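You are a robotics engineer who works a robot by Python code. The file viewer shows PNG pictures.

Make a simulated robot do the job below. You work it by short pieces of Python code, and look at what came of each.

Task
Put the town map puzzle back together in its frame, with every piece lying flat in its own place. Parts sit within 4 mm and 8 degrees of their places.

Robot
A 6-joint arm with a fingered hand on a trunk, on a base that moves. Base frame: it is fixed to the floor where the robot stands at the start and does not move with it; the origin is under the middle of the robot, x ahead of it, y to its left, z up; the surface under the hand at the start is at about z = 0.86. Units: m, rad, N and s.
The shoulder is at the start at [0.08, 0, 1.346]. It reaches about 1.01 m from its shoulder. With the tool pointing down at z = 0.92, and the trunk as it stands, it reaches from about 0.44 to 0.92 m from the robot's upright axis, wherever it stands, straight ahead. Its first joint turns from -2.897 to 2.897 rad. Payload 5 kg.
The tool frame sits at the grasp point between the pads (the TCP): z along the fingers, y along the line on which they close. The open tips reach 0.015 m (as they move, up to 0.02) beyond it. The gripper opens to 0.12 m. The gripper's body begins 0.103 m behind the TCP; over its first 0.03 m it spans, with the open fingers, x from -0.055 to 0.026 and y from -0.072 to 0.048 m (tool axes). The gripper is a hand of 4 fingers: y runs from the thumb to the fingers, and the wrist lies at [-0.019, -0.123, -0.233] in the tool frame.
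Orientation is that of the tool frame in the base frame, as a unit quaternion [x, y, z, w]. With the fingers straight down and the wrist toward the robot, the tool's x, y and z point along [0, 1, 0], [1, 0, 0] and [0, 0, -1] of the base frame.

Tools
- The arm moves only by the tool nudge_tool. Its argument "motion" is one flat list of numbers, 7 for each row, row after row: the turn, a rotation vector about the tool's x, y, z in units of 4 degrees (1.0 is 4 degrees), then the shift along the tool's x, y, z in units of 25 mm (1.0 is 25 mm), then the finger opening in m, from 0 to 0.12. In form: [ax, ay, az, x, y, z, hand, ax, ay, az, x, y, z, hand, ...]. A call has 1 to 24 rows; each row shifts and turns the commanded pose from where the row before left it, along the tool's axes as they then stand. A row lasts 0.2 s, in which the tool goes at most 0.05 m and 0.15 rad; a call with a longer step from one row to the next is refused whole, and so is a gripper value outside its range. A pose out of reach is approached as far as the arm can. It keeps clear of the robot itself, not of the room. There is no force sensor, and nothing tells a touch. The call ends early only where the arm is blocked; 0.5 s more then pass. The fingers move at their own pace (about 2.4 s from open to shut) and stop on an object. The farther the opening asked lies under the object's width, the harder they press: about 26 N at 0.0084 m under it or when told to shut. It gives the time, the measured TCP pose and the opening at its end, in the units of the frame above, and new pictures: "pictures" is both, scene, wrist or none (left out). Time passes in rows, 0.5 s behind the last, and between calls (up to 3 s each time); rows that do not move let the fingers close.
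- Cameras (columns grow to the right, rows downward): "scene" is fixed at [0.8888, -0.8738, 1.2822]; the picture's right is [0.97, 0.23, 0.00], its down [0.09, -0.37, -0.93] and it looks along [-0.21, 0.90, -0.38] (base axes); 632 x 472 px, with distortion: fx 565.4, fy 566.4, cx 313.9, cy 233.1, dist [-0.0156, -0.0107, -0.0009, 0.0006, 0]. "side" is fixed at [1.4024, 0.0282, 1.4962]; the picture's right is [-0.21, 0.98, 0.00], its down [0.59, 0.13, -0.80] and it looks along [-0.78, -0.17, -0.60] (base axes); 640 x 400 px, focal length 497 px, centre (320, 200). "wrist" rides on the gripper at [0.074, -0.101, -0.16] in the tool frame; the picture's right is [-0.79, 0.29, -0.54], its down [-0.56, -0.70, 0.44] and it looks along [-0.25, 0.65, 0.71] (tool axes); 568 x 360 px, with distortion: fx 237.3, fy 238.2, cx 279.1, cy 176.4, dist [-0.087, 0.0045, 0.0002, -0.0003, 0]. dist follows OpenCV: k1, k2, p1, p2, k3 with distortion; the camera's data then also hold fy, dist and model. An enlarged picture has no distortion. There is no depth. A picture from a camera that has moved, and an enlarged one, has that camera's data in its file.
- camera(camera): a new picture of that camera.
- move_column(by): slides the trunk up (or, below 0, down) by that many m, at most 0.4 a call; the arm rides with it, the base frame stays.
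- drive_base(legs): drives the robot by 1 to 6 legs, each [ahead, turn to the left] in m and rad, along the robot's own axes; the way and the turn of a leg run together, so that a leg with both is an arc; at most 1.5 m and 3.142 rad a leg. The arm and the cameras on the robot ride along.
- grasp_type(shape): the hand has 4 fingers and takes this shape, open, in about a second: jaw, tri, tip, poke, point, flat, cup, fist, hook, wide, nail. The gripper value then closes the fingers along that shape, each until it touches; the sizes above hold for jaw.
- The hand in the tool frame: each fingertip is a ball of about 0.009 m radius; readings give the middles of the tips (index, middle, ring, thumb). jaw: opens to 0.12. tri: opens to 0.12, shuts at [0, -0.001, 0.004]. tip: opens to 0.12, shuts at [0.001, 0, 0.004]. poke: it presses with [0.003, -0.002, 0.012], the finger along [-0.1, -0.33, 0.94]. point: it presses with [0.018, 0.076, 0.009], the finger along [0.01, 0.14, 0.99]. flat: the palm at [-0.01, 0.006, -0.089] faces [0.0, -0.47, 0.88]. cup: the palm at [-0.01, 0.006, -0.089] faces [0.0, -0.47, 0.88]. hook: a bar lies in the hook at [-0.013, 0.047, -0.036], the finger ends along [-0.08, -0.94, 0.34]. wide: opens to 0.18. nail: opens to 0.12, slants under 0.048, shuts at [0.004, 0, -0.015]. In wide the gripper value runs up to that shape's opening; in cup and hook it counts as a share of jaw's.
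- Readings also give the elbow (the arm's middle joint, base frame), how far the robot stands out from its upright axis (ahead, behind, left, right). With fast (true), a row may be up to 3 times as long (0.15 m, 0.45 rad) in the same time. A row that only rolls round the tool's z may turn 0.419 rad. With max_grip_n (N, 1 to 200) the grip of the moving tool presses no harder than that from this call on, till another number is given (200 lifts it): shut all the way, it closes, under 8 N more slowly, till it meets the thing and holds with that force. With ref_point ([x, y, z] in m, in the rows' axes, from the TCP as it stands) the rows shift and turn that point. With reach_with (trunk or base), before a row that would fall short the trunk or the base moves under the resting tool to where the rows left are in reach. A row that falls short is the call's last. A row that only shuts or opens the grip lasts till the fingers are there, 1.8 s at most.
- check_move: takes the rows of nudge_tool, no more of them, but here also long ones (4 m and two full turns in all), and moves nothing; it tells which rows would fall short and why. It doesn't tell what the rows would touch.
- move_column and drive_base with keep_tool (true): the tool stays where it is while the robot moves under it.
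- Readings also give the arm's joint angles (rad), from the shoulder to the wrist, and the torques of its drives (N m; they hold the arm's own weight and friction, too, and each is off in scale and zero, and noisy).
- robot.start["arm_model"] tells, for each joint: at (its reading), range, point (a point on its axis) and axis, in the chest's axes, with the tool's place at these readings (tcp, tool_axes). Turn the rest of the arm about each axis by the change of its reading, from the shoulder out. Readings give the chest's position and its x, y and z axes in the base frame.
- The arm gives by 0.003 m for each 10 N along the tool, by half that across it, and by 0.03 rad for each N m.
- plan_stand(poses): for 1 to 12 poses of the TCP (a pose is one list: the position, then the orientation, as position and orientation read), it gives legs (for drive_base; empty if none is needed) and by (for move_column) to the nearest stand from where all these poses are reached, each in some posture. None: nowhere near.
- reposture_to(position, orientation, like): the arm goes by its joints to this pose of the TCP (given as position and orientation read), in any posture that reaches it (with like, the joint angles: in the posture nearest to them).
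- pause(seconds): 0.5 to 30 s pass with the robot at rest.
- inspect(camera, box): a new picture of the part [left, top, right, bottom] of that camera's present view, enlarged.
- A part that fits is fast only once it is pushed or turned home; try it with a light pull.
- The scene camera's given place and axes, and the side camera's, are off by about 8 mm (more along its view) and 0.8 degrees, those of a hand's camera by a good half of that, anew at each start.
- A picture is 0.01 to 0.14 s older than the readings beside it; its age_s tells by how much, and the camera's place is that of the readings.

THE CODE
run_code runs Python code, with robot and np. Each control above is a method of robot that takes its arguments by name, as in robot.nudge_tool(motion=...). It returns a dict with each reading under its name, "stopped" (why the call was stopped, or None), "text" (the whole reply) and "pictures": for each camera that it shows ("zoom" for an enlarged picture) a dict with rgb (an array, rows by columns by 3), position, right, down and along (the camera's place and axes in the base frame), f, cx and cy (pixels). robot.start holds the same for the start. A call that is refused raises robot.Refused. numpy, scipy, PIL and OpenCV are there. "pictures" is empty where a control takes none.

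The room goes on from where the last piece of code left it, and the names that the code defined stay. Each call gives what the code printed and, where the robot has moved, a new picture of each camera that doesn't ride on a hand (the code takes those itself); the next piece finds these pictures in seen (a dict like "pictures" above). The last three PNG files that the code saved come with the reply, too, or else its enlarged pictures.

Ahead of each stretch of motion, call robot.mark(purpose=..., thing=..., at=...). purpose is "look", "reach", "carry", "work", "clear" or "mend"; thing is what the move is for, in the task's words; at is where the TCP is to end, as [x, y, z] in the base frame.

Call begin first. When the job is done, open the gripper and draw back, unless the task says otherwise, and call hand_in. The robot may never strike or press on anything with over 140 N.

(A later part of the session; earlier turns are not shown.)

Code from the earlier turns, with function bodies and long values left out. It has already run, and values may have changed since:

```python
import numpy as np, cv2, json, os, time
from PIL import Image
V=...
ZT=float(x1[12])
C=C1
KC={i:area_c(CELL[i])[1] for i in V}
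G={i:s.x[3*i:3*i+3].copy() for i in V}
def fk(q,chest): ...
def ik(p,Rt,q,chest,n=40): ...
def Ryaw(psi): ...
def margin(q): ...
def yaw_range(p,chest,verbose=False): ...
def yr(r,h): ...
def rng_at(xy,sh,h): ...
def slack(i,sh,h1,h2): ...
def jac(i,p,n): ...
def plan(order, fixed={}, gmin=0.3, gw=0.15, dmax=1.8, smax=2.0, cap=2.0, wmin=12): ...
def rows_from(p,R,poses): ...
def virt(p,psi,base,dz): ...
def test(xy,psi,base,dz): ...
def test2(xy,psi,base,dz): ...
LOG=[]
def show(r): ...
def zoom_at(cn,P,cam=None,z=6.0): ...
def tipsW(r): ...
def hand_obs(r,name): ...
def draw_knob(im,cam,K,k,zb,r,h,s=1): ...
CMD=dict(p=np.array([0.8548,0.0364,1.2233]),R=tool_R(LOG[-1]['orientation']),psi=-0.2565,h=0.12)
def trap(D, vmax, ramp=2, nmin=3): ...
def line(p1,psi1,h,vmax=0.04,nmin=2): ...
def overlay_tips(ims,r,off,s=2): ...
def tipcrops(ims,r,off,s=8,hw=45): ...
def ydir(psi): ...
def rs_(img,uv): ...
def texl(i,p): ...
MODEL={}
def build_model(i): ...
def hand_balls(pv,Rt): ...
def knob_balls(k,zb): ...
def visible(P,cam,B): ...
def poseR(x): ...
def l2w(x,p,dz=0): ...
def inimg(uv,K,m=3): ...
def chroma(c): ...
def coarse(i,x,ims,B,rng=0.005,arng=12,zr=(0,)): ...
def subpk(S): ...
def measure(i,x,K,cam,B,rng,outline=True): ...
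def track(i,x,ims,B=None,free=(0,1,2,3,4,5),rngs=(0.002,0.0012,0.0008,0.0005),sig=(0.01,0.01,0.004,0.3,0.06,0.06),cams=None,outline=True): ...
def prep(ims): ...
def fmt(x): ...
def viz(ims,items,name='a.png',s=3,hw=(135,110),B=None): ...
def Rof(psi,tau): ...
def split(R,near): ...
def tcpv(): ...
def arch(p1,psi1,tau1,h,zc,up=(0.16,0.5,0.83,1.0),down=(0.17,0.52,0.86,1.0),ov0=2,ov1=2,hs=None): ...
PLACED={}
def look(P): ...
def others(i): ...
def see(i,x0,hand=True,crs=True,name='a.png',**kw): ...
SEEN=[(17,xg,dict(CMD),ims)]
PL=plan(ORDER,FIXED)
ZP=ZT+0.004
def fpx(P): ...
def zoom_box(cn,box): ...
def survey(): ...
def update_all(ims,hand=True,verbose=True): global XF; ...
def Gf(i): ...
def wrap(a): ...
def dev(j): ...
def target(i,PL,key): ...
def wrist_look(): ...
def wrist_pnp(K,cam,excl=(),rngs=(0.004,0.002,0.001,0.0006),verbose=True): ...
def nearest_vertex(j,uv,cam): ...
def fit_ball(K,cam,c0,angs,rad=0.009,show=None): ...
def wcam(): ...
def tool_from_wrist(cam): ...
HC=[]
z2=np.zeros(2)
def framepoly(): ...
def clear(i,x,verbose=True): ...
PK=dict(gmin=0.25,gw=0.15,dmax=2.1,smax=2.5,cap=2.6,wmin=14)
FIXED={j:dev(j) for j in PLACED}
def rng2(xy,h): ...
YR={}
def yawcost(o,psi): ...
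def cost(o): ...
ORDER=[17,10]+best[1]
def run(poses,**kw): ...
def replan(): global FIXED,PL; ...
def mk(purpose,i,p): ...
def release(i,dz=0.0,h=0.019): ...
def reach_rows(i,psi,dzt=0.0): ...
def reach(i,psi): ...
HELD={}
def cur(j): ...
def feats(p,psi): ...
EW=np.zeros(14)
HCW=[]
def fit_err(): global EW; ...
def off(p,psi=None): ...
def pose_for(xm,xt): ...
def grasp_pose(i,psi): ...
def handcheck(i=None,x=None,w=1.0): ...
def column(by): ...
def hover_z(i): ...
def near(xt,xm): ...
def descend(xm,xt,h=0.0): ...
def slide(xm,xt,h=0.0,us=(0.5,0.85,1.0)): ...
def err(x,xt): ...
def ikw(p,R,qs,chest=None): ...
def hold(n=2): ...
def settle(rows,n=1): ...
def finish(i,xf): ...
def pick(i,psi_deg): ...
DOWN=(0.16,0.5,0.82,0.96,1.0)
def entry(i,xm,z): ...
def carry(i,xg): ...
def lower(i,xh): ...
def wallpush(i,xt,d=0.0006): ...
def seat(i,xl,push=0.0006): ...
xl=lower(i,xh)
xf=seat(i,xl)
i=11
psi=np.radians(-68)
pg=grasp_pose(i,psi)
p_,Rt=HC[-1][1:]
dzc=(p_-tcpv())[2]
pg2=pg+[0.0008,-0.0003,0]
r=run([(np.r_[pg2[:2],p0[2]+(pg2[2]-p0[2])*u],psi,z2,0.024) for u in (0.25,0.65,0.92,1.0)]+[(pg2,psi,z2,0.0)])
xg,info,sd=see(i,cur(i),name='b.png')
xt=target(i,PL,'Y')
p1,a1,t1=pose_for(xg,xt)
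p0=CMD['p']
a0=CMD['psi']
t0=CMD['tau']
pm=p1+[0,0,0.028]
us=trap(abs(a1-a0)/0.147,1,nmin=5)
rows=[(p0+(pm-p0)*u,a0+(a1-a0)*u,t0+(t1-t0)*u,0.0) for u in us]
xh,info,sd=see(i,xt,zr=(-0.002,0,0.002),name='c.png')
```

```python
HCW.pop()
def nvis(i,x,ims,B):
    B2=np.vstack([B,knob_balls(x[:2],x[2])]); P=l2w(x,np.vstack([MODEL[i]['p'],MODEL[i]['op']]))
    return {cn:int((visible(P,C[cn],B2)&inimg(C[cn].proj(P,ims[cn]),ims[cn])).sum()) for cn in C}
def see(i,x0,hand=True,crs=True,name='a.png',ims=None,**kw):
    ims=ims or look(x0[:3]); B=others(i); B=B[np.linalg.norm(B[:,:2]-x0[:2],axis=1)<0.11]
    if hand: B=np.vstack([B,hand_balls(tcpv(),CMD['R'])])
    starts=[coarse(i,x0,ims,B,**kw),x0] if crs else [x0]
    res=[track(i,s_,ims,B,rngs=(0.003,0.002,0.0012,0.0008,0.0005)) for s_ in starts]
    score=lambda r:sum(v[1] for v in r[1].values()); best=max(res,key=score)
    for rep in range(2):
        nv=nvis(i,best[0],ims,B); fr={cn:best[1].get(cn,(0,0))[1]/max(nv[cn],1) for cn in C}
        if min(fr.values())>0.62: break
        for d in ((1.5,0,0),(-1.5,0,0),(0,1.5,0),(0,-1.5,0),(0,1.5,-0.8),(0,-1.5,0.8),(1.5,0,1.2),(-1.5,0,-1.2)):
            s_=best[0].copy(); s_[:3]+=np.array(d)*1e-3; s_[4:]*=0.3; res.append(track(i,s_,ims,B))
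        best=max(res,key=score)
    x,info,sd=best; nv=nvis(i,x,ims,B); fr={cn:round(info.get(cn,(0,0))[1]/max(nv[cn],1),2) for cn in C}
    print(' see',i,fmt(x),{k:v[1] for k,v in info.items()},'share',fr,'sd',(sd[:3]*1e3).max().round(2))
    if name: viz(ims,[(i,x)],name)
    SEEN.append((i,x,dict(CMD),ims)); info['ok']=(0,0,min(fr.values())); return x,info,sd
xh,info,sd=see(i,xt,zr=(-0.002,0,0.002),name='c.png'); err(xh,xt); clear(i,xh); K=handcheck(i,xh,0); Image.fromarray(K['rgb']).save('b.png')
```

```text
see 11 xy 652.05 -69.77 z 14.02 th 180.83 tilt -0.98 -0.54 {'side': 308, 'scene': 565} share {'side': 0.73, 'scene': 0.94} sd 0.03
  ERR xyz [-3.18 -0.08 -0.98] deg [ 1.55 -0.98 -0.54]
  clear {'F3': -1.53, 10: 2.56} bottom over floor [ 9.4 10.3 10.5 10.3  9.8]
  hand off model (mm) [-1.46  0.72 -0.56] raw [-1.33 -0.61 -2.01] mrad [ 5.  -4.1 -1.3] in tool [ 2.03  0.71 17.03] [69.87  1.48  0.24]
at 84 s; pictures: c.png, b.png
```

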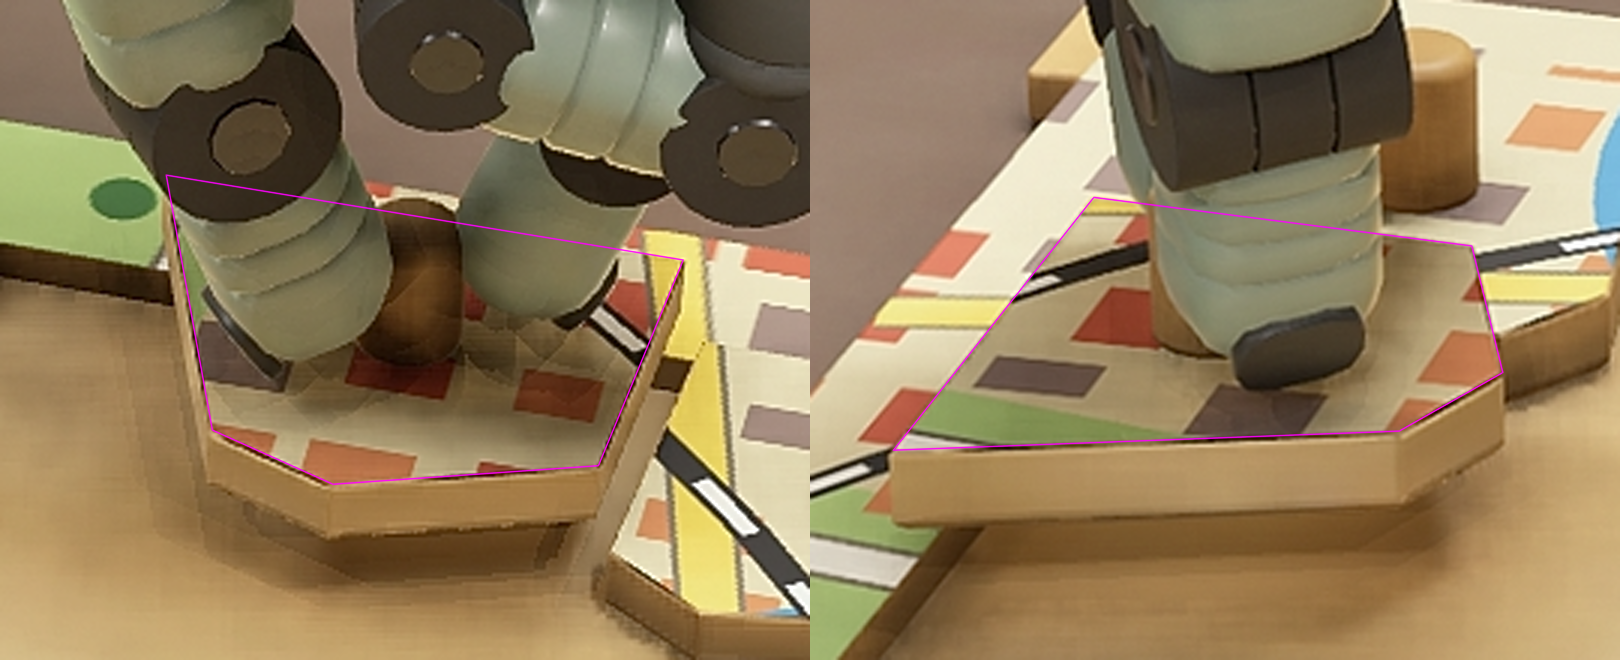

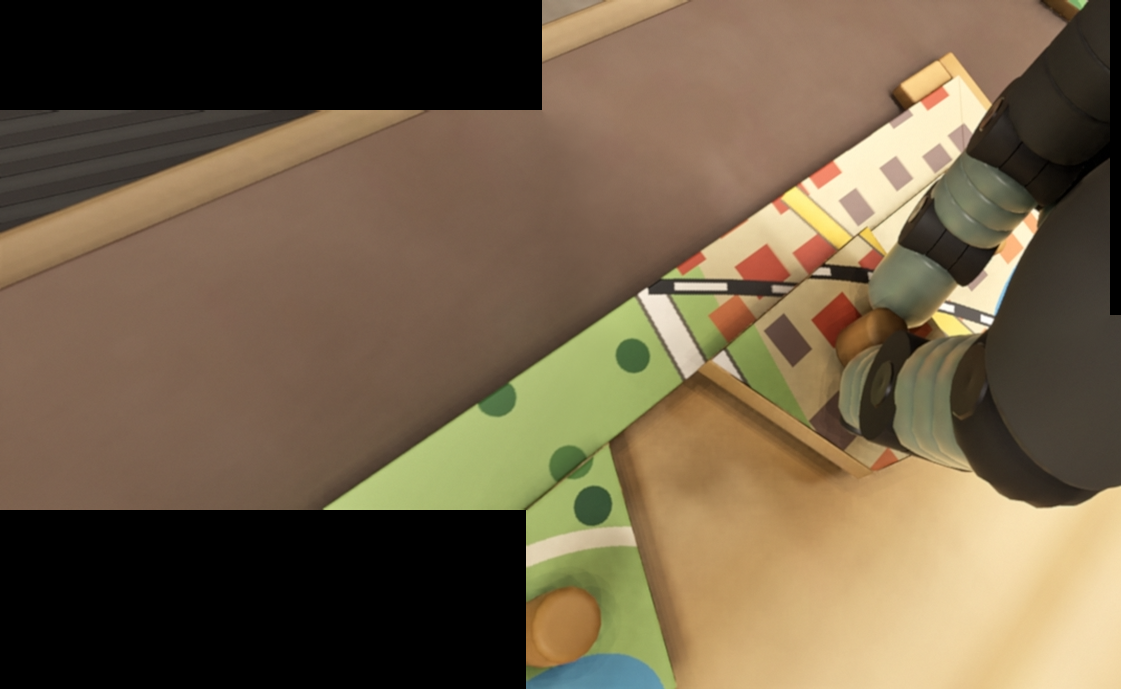

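```python
def obstacle_z(i): return hover_z(i)-0.004
def align(i,xh,gap=0.0016):
    xt=entry(i,xh,obstacle_z(i)+gap); run(settle(slide(xh,xt,us=(0.4,0.8,1.0))))
    xa,info,_=see(i,xt,crs=False,name='c.png'); err(xa,xt); c=clear(i,xa); assert info['ok'][2]>0.5
    return xa,min(list(c.values())+[5])
def drop(i,xa):
    # straight down, no sideways correction
    dz=ZP+0.001-xa[2]; p0=CMD['p']
    run(settle([(p0+[0,0,dz*u],CMD['psi'],CMD['tau'],0.0) for u in (0.15,0.42,0.72,0.93,1.0)]))
    xt=xa.copy(); xt[2]+=dz; xl,info,_=see(i,xt,crs=False); err(xl,xt); clear(i,xl); assert info['ok'][2]>0.5
    return xl
xa,cm=align(i,xh); handcheck(i,xa,0)
if cm>1.2: xl=drop(i,xa); handcheck(i,xl,0)
```

```text
t 85.0 rows 4 err mm [-1.9 -0.5 -0.3] mrad [ 0. -3.  2.] open 0.0029 chest z 1.5537 stopped None
 see 11 xy 655.11 -70.98 z 12.34 th 179.42 tilt -0.14 -0.33 {'side': 295, 'scene': 565} share {'side': 0.73, 'scene': 0.93} sd 0.03
  ERR xyz [-0.12 -1.29 -0.26] deg [ 0.14 -0.14 -0.33]
  clear {'F3': 2.21, 10: 3.55} bottom over floor [8.2 8.3 8.5 8.5 8.4]
  hand off model (mm) [-1.49 -0.35 -0.95] raw [-1.4  -1.66 -2.4 ] mrad [ 6.2 -6.8  2.2] in tool [ 2.21  0.58 16.87] [69.81  1.75  0.14]
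  t 86.6 rows 6 err mm [-1.9 -0.3 -1.2] mrad [ 0. -3.  2.] open 0.0051 chest z 1.5537 stopped None
 see 11 xy 654.44 -71.12 z 5.63 th 176.61 tilt -2.29 -1.65 {'side': 308, 'scene': 514} share {'side': 0.76, 'scene': 0.89} sd 0.02
  ERR xyz [-0.67 -0.15  0.63] deg [-2.82 -2.16 -1.32]
  clear {'F3': 0.36, 10: 2.98} bottom over floor [-0.   2.1  3.   2.6  1.3]
  hand off model (mm) [-2.12  0.12 -0.65] raw [-2.04 -1.19 -2.1 ] mrad [ 4.4 -9.   2.7] in tool [ 2.47  0.06 16.52] [66.99  4.08 -0.3 ]
at 87 s; pictures: scene, side, c.png, a.png
```

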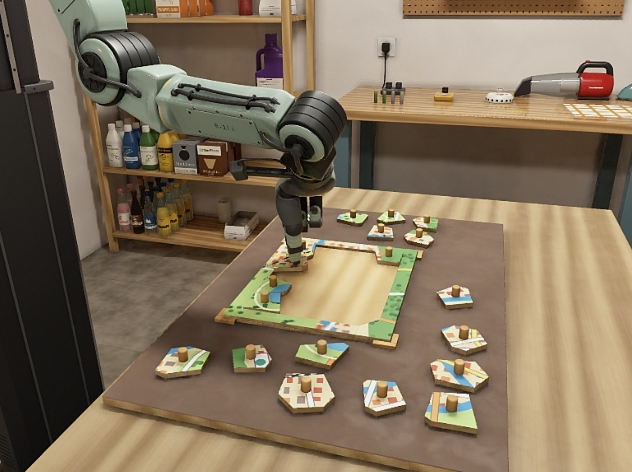

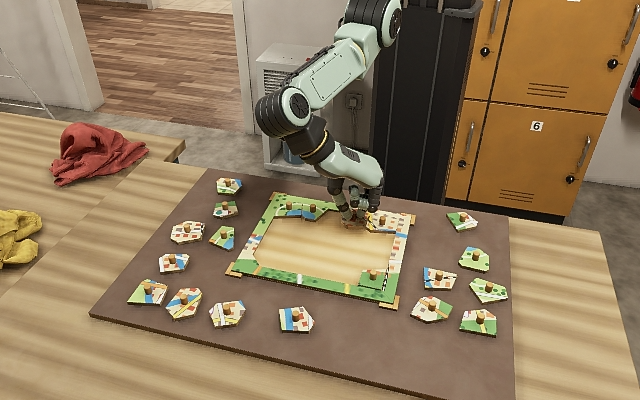

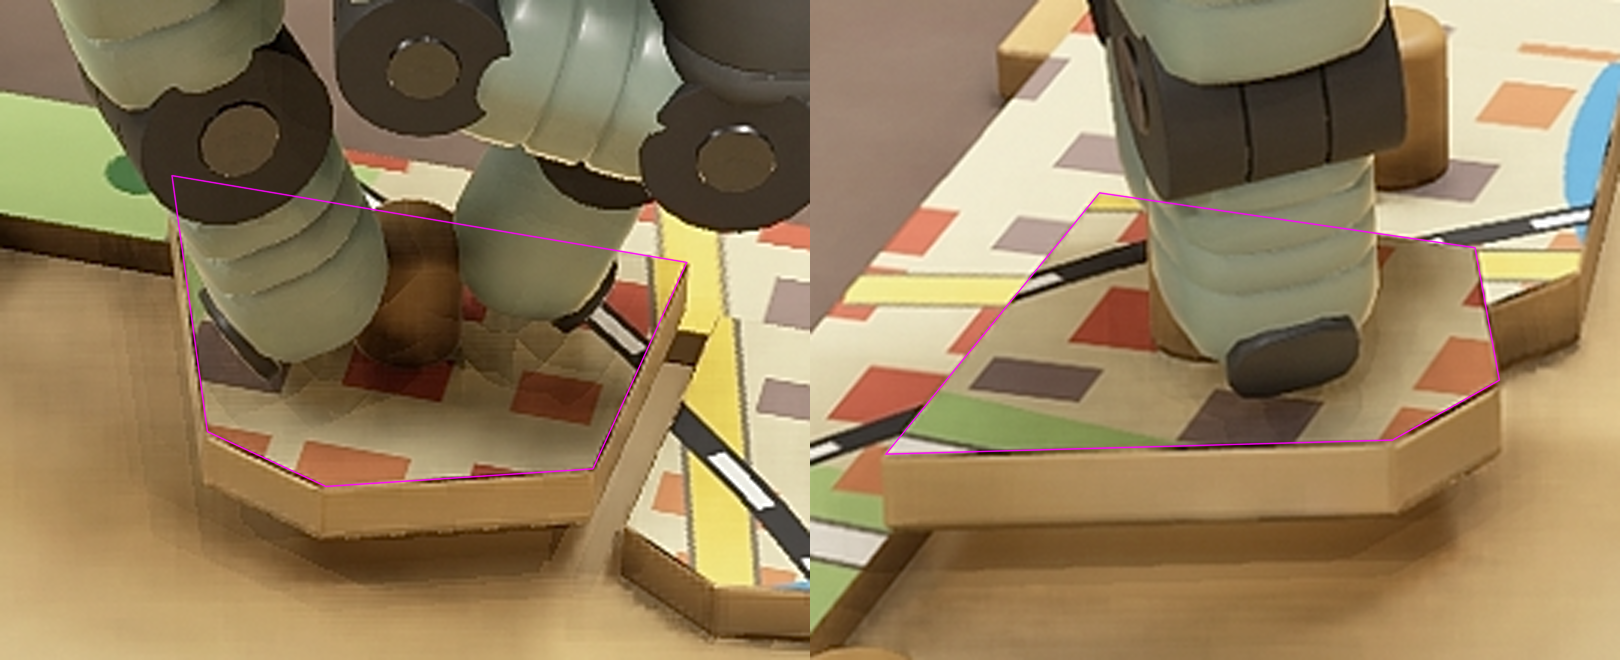

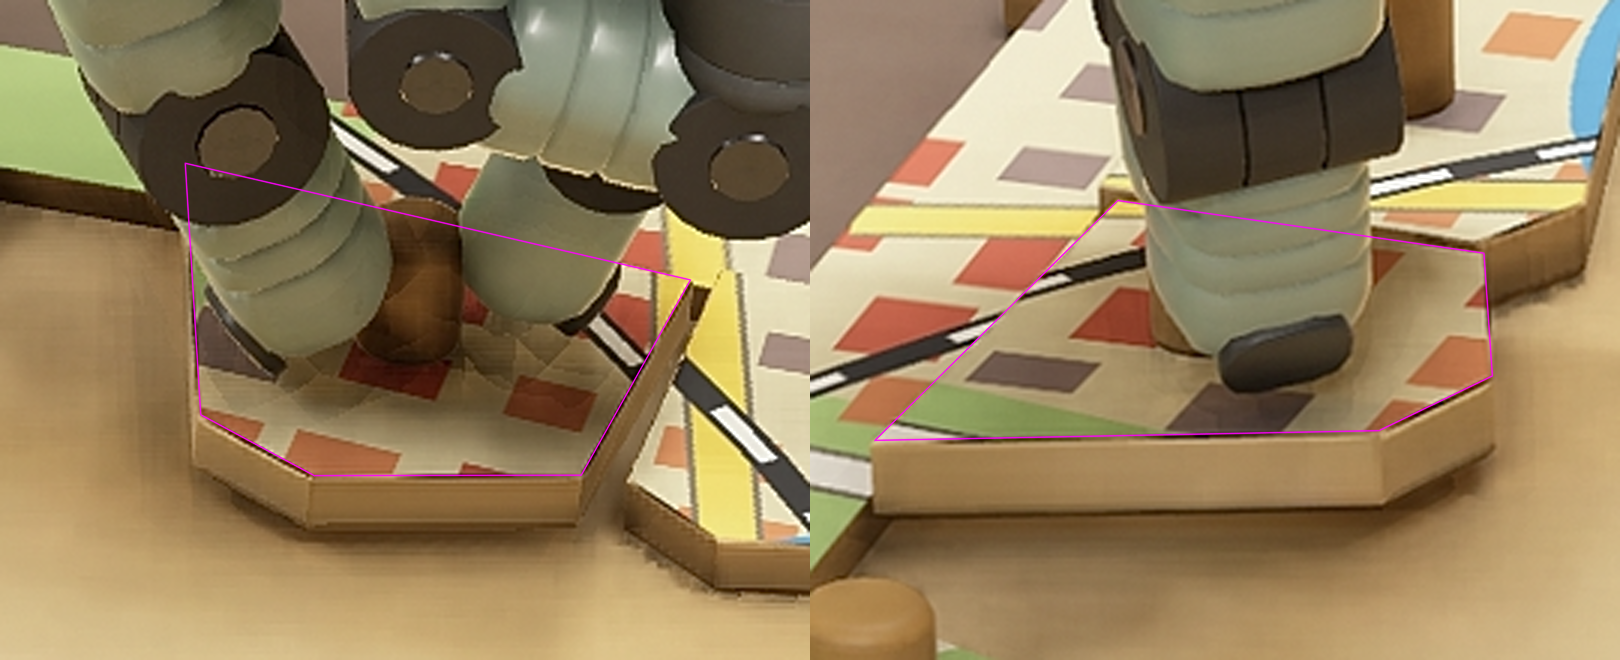

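```python
print(fmt(target(i,PL,'X')))
xf=seat(i,xl); handcheck(i,xf,0);
```

```text
xy 653.28 -68.10 z 4.00 th 179.28 tilt 0.00 0.00
  t 87.5 rows 4 err mm [-2.4 -1.7 -0.2] mrad [ 3. -2. -6.] open 0.0051 chest z 1.5537 stopped None
 see 11 xy 653.40 -68.68 z 4.23 th 178.94 tilt -0.46 -0.07 {'side': 301, 'scene': 527} share {'side': 0.75, 'scene': 0.89} sd 0.02
  ERR xyz [ 0.11 -0.58  0.23] deg [-0.34 -0.46 -0.07]
  clear {'F3': 0.23, 10: 1.35} bottom over floor [-0.   0.4  0.4  0.3  0.1]
  hand off model (mm) [-1.54 -0.37 -0.89] raw [-1.38 -1.73 -2.34] mrad [ 4.6 -6.3 -2.2] in tool [ 2.4  -0.2  16.67] [66.91  4.57 -0.33]
at 88 s; pictures: scene, side, a.png
```

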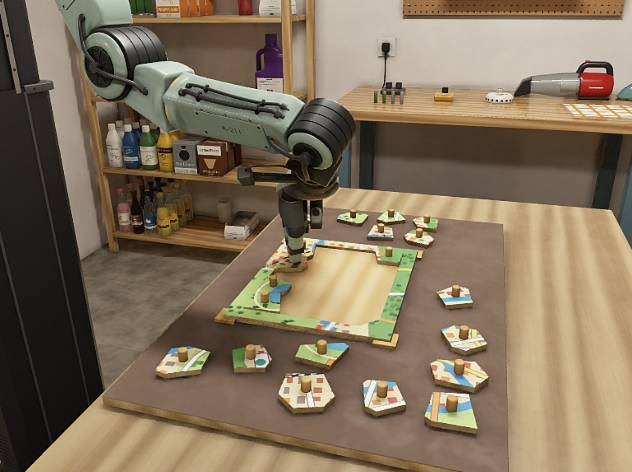

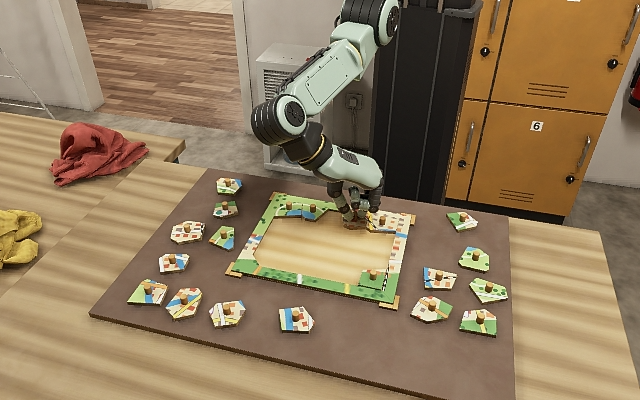

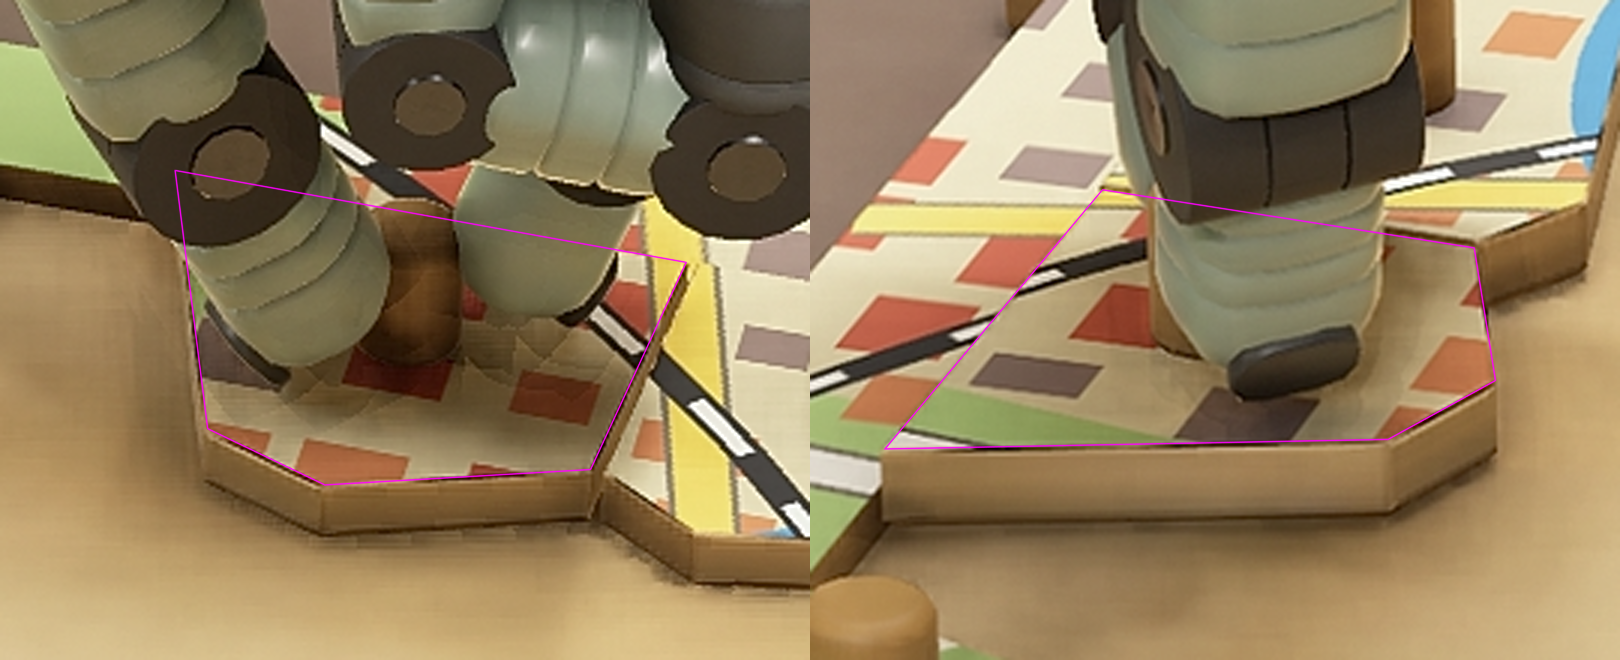

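```python
def whatif(i,x):
    g=Gf(i); F=dict(FIXED); F[i]=np.r_[(x[:2]-g[:2])*1e3,wrap(x[3]-g[2])*25]; r=plan(ORDER,F,**PK)
    todo=[j for j in ORDER if j not in F]
    if not todo: return 9,0
    if r is None: return -1,9
    loss=(PL['c'][todo].sum()-r['c'][todo].sum()); print('  whatif cmin %.2f (plan %.2f) loss %.2f'%(r['c'][todo].min(),PL['c'][todo].min(),loss)); return r['c'][todo].min(),loss
whatif(11,xf)
def knob_gap(i,psi,before):
    y=np.array([np.cos(psi),np.sin(psi)]); g=99
    for j in before:
        d=G[j][:2]-G[i][:2]
        for s_ in (0.0235,-0.0235): g=min(g,np.linalg.norm(d-y*s_)-0.0105-0.006)
    return g*1e3
for k,j in enumerate(ORDER):
    if j in PLACED or j==11: continue
    lo,hi,D=YR[j]; ps=np.arange(np.floor(min(lo,hi)),max(lo,hi)+1,10)
    print(j,'D %.0f'%D,' '.join('%d:%.0f'%(p,min(knob_gap(j,np.radians(p+D),ORDER[:k]),30)) for p in ps))
```

```text
whatif cmin 1.73 (plan 1.85) loss 0.71
13 D -2 -64:12 -54:15 -44:19 -34:23 -24:27 -14:30 -4:30 6:30 16:30 26:26 36:22 46:18 56:14 66:11 76:8
12 D -73 -28:30 -18:30 -8:30 2:30 12:30 22:30 32:30 42:30 52:30 62:30 72:30 82:30
15 D 80 -74:22 -64:18 -54:14 -44:10 -34:6
5 D -102 -3:30
3 D 87 -113:8 -103:5 -93:2 -83:1 -73:1 -63:3 -53:6 -43:9
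16 D -0 -52:18 -42:17 -32:17 -22:19 -12:17 -2:16 8:16 18:17 28:18 38:14 48:11 58:8
8 D -120 32:9 42:12
18 D 62 -36:8 -26:11 -16:14 -6:14 4:12 14:11 24:11
14 D -88 27:27 37:23 47:19 57:15 67:11 77:8 87:6 97:6 107:6
1 D 152 -108:18 -98:14 -88:11 -78:8 -68:7 -58:7
2 D -15 -57:26 -47:24 -37:22 -27:20 -17:18 -7:15 3:12 13:10 23:9 33:10 43:11
6 D 5 -64:9 -54:12 -44:16 -34:20 -24:23 -14:20 -4:17
4 D 68 -93:14 -83:11 -73:8 -63:6 -53:6 -43:7 -33:9 -23:12 -13:11 -3:8
0 D -96 23:10
7 D 70 -68:10 -58:9 -48:9 -38:10 -28:12 -18:12 -8:8 2:6
at 88 s; pictures: none, as the robot has not moved
```

```python
PK['smax']=4.5
finish(11,xf); replan()
i=13; fit_err(); psi=np.radians(45); pg=grasp_pose(i,psi); mk('reach',i,pg)
p0=CMD['p']; a0=CMD['psi']; t0=CMD['tau']; p1=pg+[0,0,0.118+0.03]
us=trap(max(np.linalg.norm(p1-p0)/0.04,abs(psi-a0)/0.13),1)
rows=[(p0+(p1-p0)*u,a0+(psi-a0)*(1-(1-u)**1.12),t0*(1-u),0.024) for u in us]
print(robot.check_move(motion=rows_from(CMD['p'],CMD['R'],[(p,Rof(a,ta),h) for p,a,ta,h in rows]))['text'][:300])
```

```text
t 89.8 rows 4 err mm [-3.  -0.7  0.3] mrad [ 1. -2. -2.] open 0.0197 chest z 1.5537 stopped None
 see 11 xy 653.44 -68.82 z 4.02 th 178.90 tilt -0.07 -0.04 {'side': 728, 'scene': 673} share {'side': 0.88, 'scene': 0.95} sd 0.02
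  clear {'F3': 0.25, 10: 1.41} bottom over floor [-0.   0.   0.1  0.   0. ]
  PLACED 11 dev mm [-0.33  0.07] deg -0.38
plan clear {13: 2.6, 12: 2.6, 15: 2.1, 5: 2.6, 3: 1.9, 16: 2.3, 8: 2.6, 18: 2.4, 14: 2.6, 1: 2.1, 2: 1.9, 6: 2.2, 4: 2.6, 0: 2.1, 7: 1.9}
every row is in reach
fingertips at the last pose, as now bent (base frame): [[0.873, 0.173, 1.041], [0.866, 0.148, 1.102], [0.879, 0.129, 1.112], [0.847, 0.144, 1.042]]
at 90 s; pictures: scene, side, 370_zoom.png, 371_zoom.png
```

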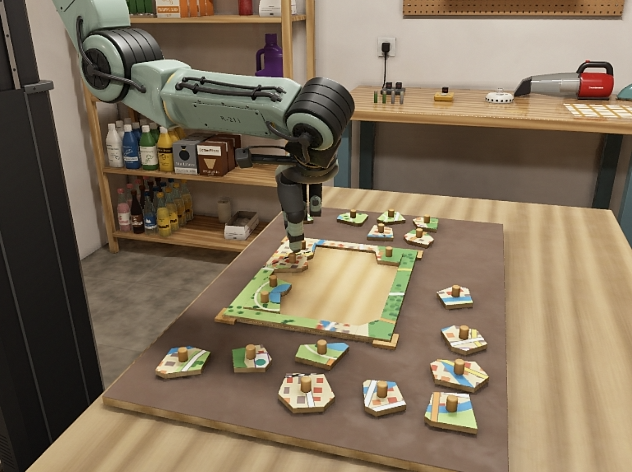

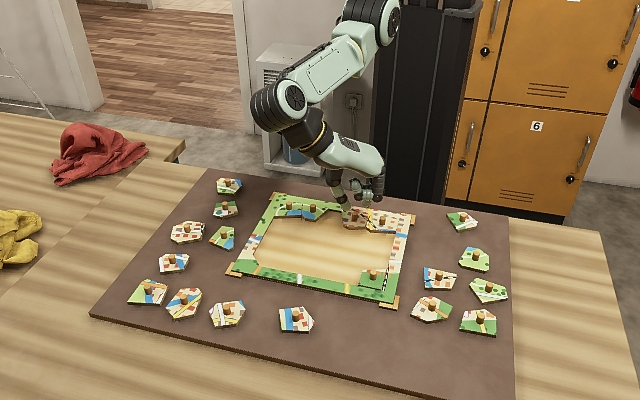

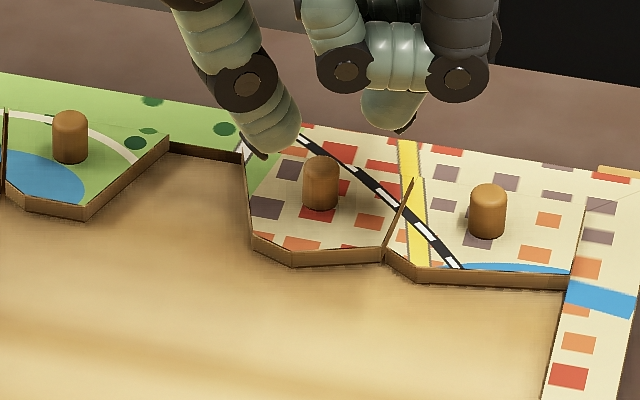

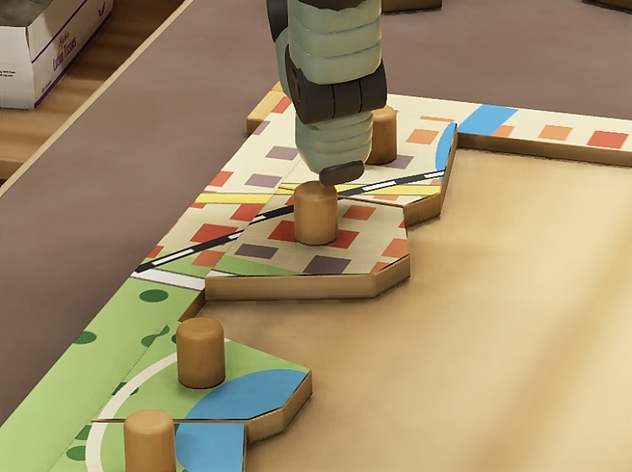

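```python
run(rows); column(-0.118); p0=CMD['p']
r=run([(np.r_[pg[:2],p0[2]+(pg[2]-p0[2])*u],psi,z2,0.024) for u in (0.25,0.65,0.92,1.0)]+[(pg,psi,z2,0.0)],max_grip_n=3); print(r['fingertips'])
xg,info,sd=see(i,cur(i),name='b.png'); print('  shifted',((xg[:2]-KC[i])*1e3).round(2)); handcheck(i,xg)
assert 0.003<r['opening']<0.0125
sv=survey(); update_all(sv); replan()
xh=carry(i,xg); print(LOG[-1]['fingertips'])
```

```text
t 92.7 rows 12 err mm [-0.5 -1.4 -0.5] mrad [1. 2. 4.] open 0.0245 chest z 1.5537 stopped None
  column t 94.6 err [-1.6 -0.5  1.4] chest [0.142, -0.0181, 1.4363] None
  t 97.1 rows 5 err mm [0.2 0.3 3.2] mrad [ 2. -1.  4.] open 0.0054 chest z 1.4364 stopped None
[[0.0029, 0.0137, 0.0052], [-0.011, -0.0045, -0.0608], [-0.0326, -0.0077, -0.0706], [0.0003, -0.0114, 0.0041]]
 see 13 xy 860.23 165.16 z -0.05 th -0.97 tilt -0.02 0.06 {'side': 288, 'scene': 328} share {'side': 0.81, 'scene': 0.67} sd 0.03
  shifted [2.42 2.99]
  hand off model (mm) [1.71 0.71 1.66] raw [ 0.19  0.35 -0.19] mrad [-2.  -5.2  4.7] in tool [ 1.6   2.08 18.31] [-46.24   0.19   0.32]
frame [-0.05  0.09] -0.006 {'side': (2229, 2228, 0.09), 'scene': (2194, 2088, 0.19)}
plan clear {13: 2.6, 12: 2.6, 15: 2.1, 5: 2.6, 3: 1.9, 16: 2.3, 8: 2.6, 18: 2.4, 14: 2.6, 1: 2.1, 2: 1.9, 6: 2.2, 4: 2.6, 0: 2.1, 7: 1.9}
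  t 100.2 rows 15 err mm [-2.4 -1.9 -0.7] mrad [2. 2. 0.] open 0.0 chest z 1.4363 stopped None
 see 13 xy 797.95 -68.84 z 14.81 th 23.36 tilt -1.10 7.18 {'side': 10, 'scene': 35} share {'side': 0.03, 'scene': 0.06} sd 0.44
  ERR xyz [-2.35 -7.61 -0.19] deg [25.36 -1.1   7.18]
  clear {'F1': -5.18, 19: 4.6} bottom over floor [ 7.5  9.1 13.5 14.5 12.1]
  hand off model (mm) [-0.73 -0.94 -1.43] raw [-1.65 -0.75 -2.97] mrad [-0.5 -4.8  3.7] in tool [-2.8  -2.02 15.41] [-21.06   6.15   4.47]
Traceback (most recent call last):
  File "code65", line 7, in <module>
    xh=carry(i,xg); print(LOG[-1]['fingertips'])
  File "code56", line 15, in carry
    assert sum(v[1] for v in info.values())>250 and np.abs(xh[:3]-xt[:3]).max()<0.005
           ^^^^^^^^^^^^^^^^^^^^^^^^^^^^^^^^^^^^^^^^^^^^^^^^^^^^^^^^^^^^^^^^^^^^^^^^^^
AssertionError
at 100 s; pictures: scene, side, b.png, c.png
```

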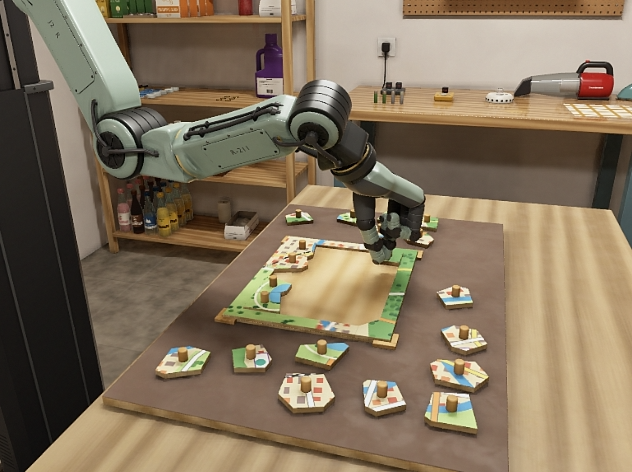

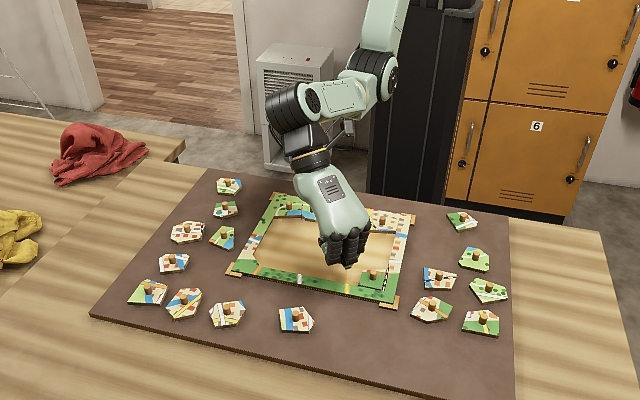

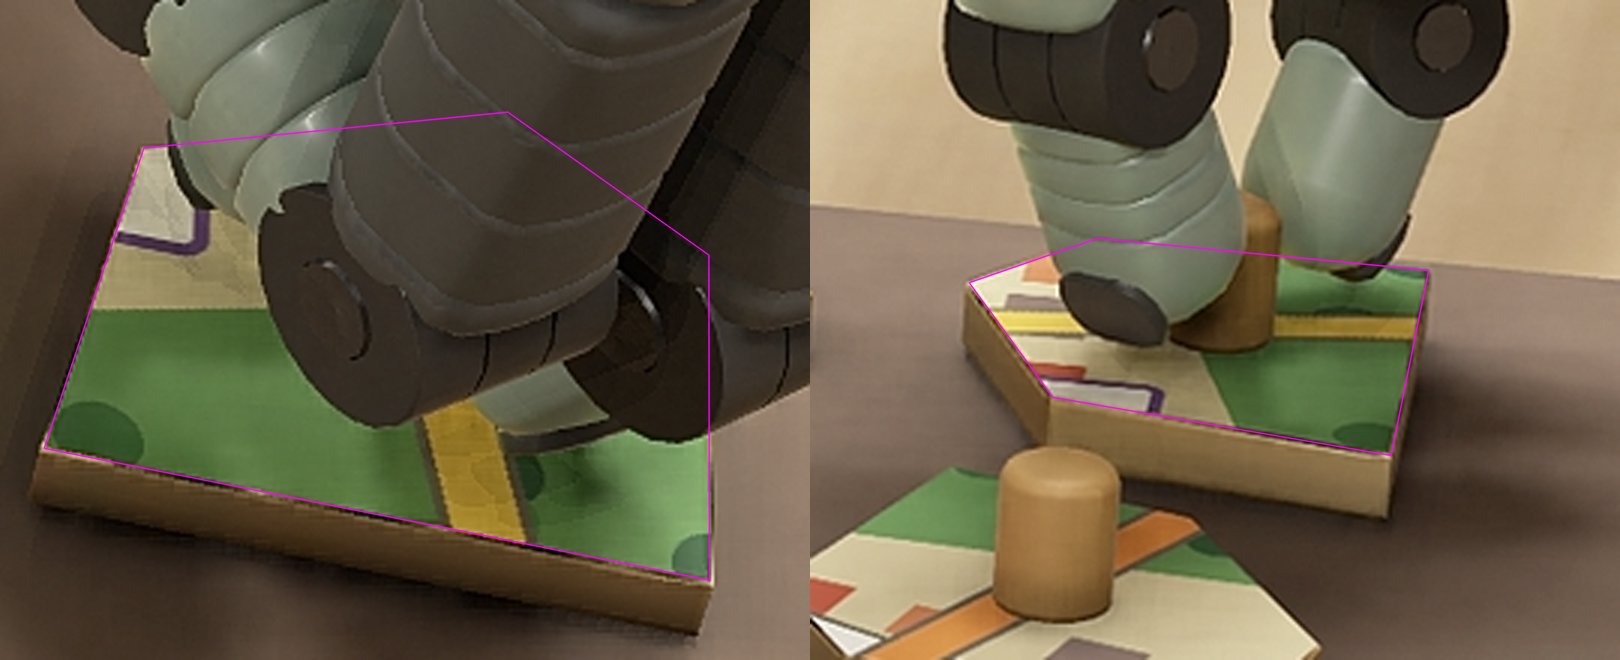

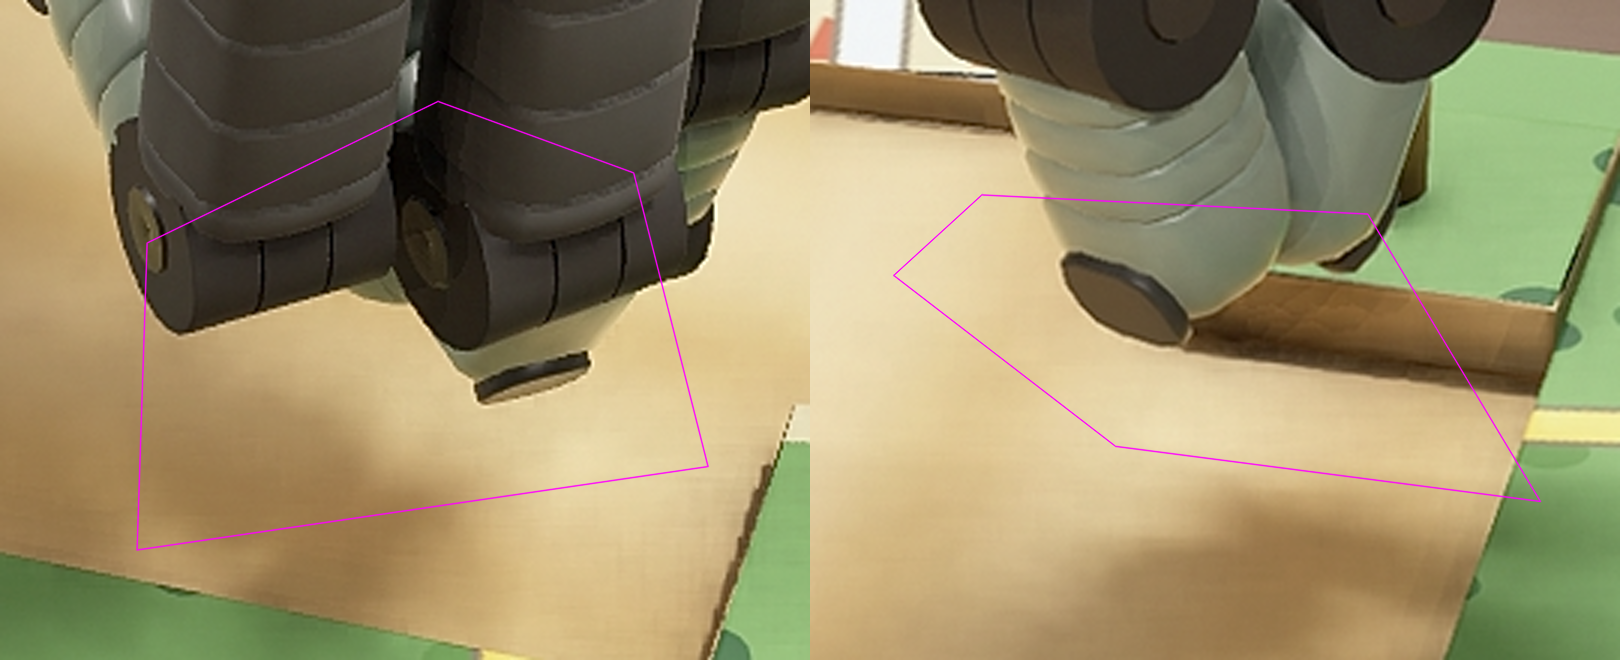

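```python
HCW.pop()
x13,info,_=see(13,xg,name='b.png',rng=0.008,arng=20)
START={j:np.r_[KC[j],ZT,0,0,0] for j in V}; START[13]=np.r_[x13[:2],ZT,x13[3],0,0]
def cur(j): return HELD[j] if j in HELD else (PLACED[j] if j in PLACED else START[j])
def others(i): return np.vstack([knob_balls(cur(j)[:2],cur(j)[2]) for j in V if j!=i])
sv=survey(); update_all(sv)
for p,a,e,w in HCW: print(p.round(3),round(np.degrees(a)),(e*1e3).round(1),((e-feats(p,a)@EW)*1e3).round(1),w)
```

```text
see 13 xy 857.84 166.17 z -0.02 th -0.70 tilt -0.08 0.08 {'side': 690, 'scene': 374} share {'side': 0.93, 'scene': 0.74} sd 0.02
frame [-0.05  0.1 ] -0.009 {'side': (1848, 1847, 0.09), 'scene': (2101, 2001, 0.19)}
[0.932 0.035 0.895] 42 [-1.1 -0.6 -1.5] [ 0.2 -0.3  0.2] 1.0
[ 0.662 -0.021  0.909] -54 [ 1.3  2.3 -1.8] [-0.2  0.3 -0.1] 1.0
[ 0.66  -0.022  0.901] -53 [ 1.3  2.7 -0.8] [-0.2  0.6  0.9] 0.4
[ 0.659 -0.022  0.9  ] -55 [ 1.8  2.8 -1.3] [0.2 0.7 0.5] 0.4
[ 0.657 -0.02   0.9  ] -55 [ 3.1  1.4 -1.7] [ 1.6 -0.7  0. ] 0.4
[ 0.656 -0.018  0.901] -55 [ 2.6  1.5 -1.4] [ 1.1 -0.6  0.3] 0.4
[ 0.909 -0.029  0.895] -78 [ 2.2  1.2 -1.5] [0.3 0.3 0.4] 1.0
[ 0.908 -0.031  0.898] -78 [ 3.2  0.9 -2.5] [ 1.3  0.1 -0.6] 0.5
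[ 0.652 -0.159  0.912] 73 [-1.  -0.2 -1.3] [-0.6 -0.1  0. ] 1.0
[ 0.579 -0.068  0.898] 50 [-0.4  0.9 -1.6] [ 0.2  0.2 -0.2] 1.0
[ 0.804 -0.019  0.909] -38 [ 2.   1.3 -1.6] [ 1.2 -0.4  0.2] 0.6
[0.928 0.103 0.898] -68 [ 0.1  0.6 -2.7] [-1.2 -0.2 -0.6] 1.0
[0.863 0.159 0.898] 45 [ 0.2  0.3 -0.2] [1.7 0.7 1.7] 1.0
at 100 s; pictures: b.png
```

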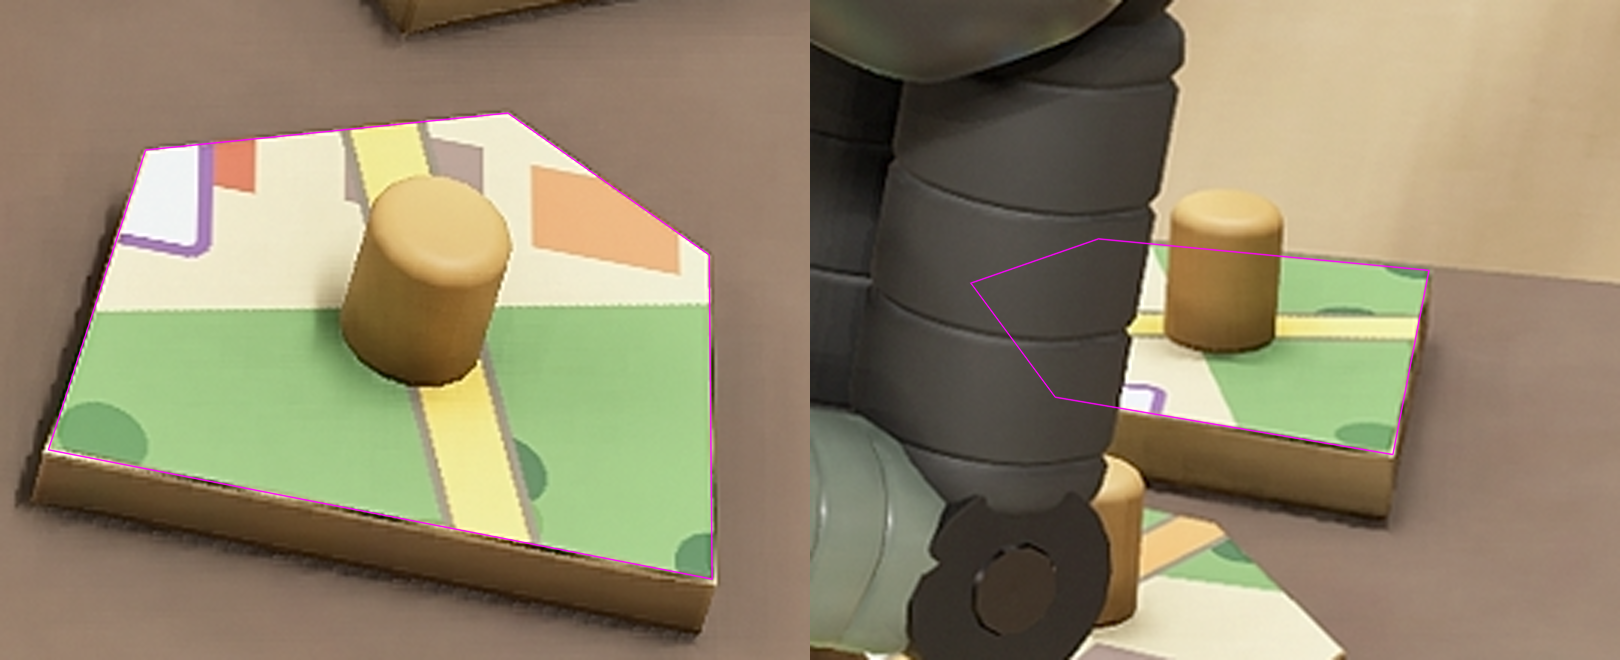

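```python
GZ=0.0159; GRIP=np.array([0.001,0.0008]); PRE=0.0045; HO=0.022
def pick(i,psi_deg,purpose='reach'):
    fit_err(); psi=np.radians(psi_deg); pg=grasp_pose(i,psi); mk(purpose,i,pg)
    pp=pg+[0,0,PRE]; zc=max(CMD['p'][2]+0.008,pg[2]+0.034)
    rows=settle(arch(pp,psi,z2,HO,zc,up=(0.6,1.0),ov0=2,down=(0.16,0.52,0.84,0.97,1.0),ov1=1))
    run(rows); K=handcheck(None,None,1.0); p,Rt=HC[-1][1:]
    want=np.r_[cur(i)[:2],ZT+GZ]-Ryaw(psi)@np.r_[GRIP,0]; d=want-p; print('\n  to go',(d*1e3).round(2))
    assert np.abs(d[:2]).max()<0.004 and 0.0005<-d[2]<0.009
    p0=CMD['p']; pg=p0+d*[0.8,0.8,1]
    r=run([(p0+(pg-p0)*u,psi,z2,HO) for u in (0.55,0.9,1.0)]+[(pg,psi,z2,0.0)],max_grip_n=5)
    xg,info,sd=see(i,cur(i),name='b.png'); print('  shifted',((xg[:2]-cur(i)[:2])*1e3).round(2),'tips',r['fingertips'][0],r['fingertips'][3])
    K=handcheck(i,xg,0.5); p,Rt=HC[-1][1:]; hz=(Rt.T@(xg[:3]-p))[2]
    assert 0.002<r['opening']<0.012 and hz<0.0169 and info['ok'][2]>0.5,'check grip'
    return xg
def carry(i,xg):
    xt=target(i,PL,'Y'); xt[2]=hover_z(i); xt[3]=G[i][2]+wrap(xt[3]-G[i][2])
    p1,a1,t1=pose_for(xg,xt); mk('carry',i,p1-[0,0,xt[2]-ZP]); zc=CMD['p'][2]+0.041
    rows=settle(arch(p1,a1,t1,0.0,zc,down=DOWN,ov1=2))
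    if len(rows)>24:
        p0=CMD['p']; run([(p0+[0,0,d],CMD['psi'],CMD['tau'],0.0) for d in (0.008,0.022,0.032)])
        rows=settle(arch(p1,a1,t1,0.0,zc,up=(0.6,1.0),ov0=2,down=DOWN,ov1=2))
        if len(rows)>24: rows=rows[:-1]
    run(rows)
    xh,info,sd=see(i,xt,zr=(-0.002,0,0.002),name='c.png'); err(xh,xt); clear(i,xh)
    assert info['ok'][2]>0.5 and np.abs(xh[:3]-xt[:3]).max()<0.006
    handcheck(i,xh,0.6)
    return xh
xg=pick(13,40,'mend'); replan(); xh=carry(13,xg)
```

```text
t 103.1 rows 14 err mm [-2.4 -0.9 -0.2] mrad [5. 2. 4.] open 0.0195 chest z 1.4363 stopped None
  hand off model (mm) [-0.85 -0.22 -1.75] raw [-1.43 -0.07 -2.88] mrad [ 0.  -2.3  5.1] 
  to go [ 0.85  0.23 -2.75]
  t 105.0 rows 4 err mm [ 0.3 -1.   0.6] mrad [5. 2. 4.] open 0.005 chest z 1.4363 stopped None
 see 13 xy 856.99 166.91 z 0.40 th -0.63 tilt -0.43 0.83 {'side': 242, 'scene': 333} share {'side': 0.8, 'scene': 0.63} sd 0.03
  shifted [-0.86  0.74] tips [0.0027, 0.0117, 0.0053] [-0.0001, -0.0145, 0.0039]
  hand off model (mm) [-0.01 -0.5  -1.05] raw [-0.6  -0.35 -2.18] mrad [ 2.4 -5.7  5. ] in tool [ 2.82  0.24 16.2 ] [-40.92   1.25   0.31]
plan clear {13: 2.6, 12: 2.6, 15: 2.2, 5: 2.6, 3: 1.9, 16: 2.3, 8: 2.6, 18: 2.4, 14: 2.6, 1: 2.1, 2: 1.9, 6: 2.2, 4: 2.6, 0: 2.1, 7: 1.9}
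  t 108.3 rows 15 err mm [-0.5 -2.5 -1.2] mrad [-1.  5. -1.] open 0.004 chest z 1.4363 stopped None
 see 13 xy 800.50 -62.80 z 15.35 th -2.12 tilt -1.18 0.71 {'side': 192, 'scene': 373} share {'side': 0.71, 'scene': 0.75} sd 0.03
  ERR xyz [ 0.21 -1.5   0.35] deg [-0.12 -1.18  0.71]
  clear {'F1': 2.45, 19: 4.29} bottom over floor [11.8 10.6 11.  11.5 12. ]
  hand off model (mm) [ 0.56 -1.61 -0.42] raw [-0.09 -1.25 -1.74] mrad [-1.2  0.2  1.8] in tool [ 2.74 -0.19 16.48] [-40.84   2.15  -0.22]
at 108 s; pictures: scene, side, b.png, c.png
```

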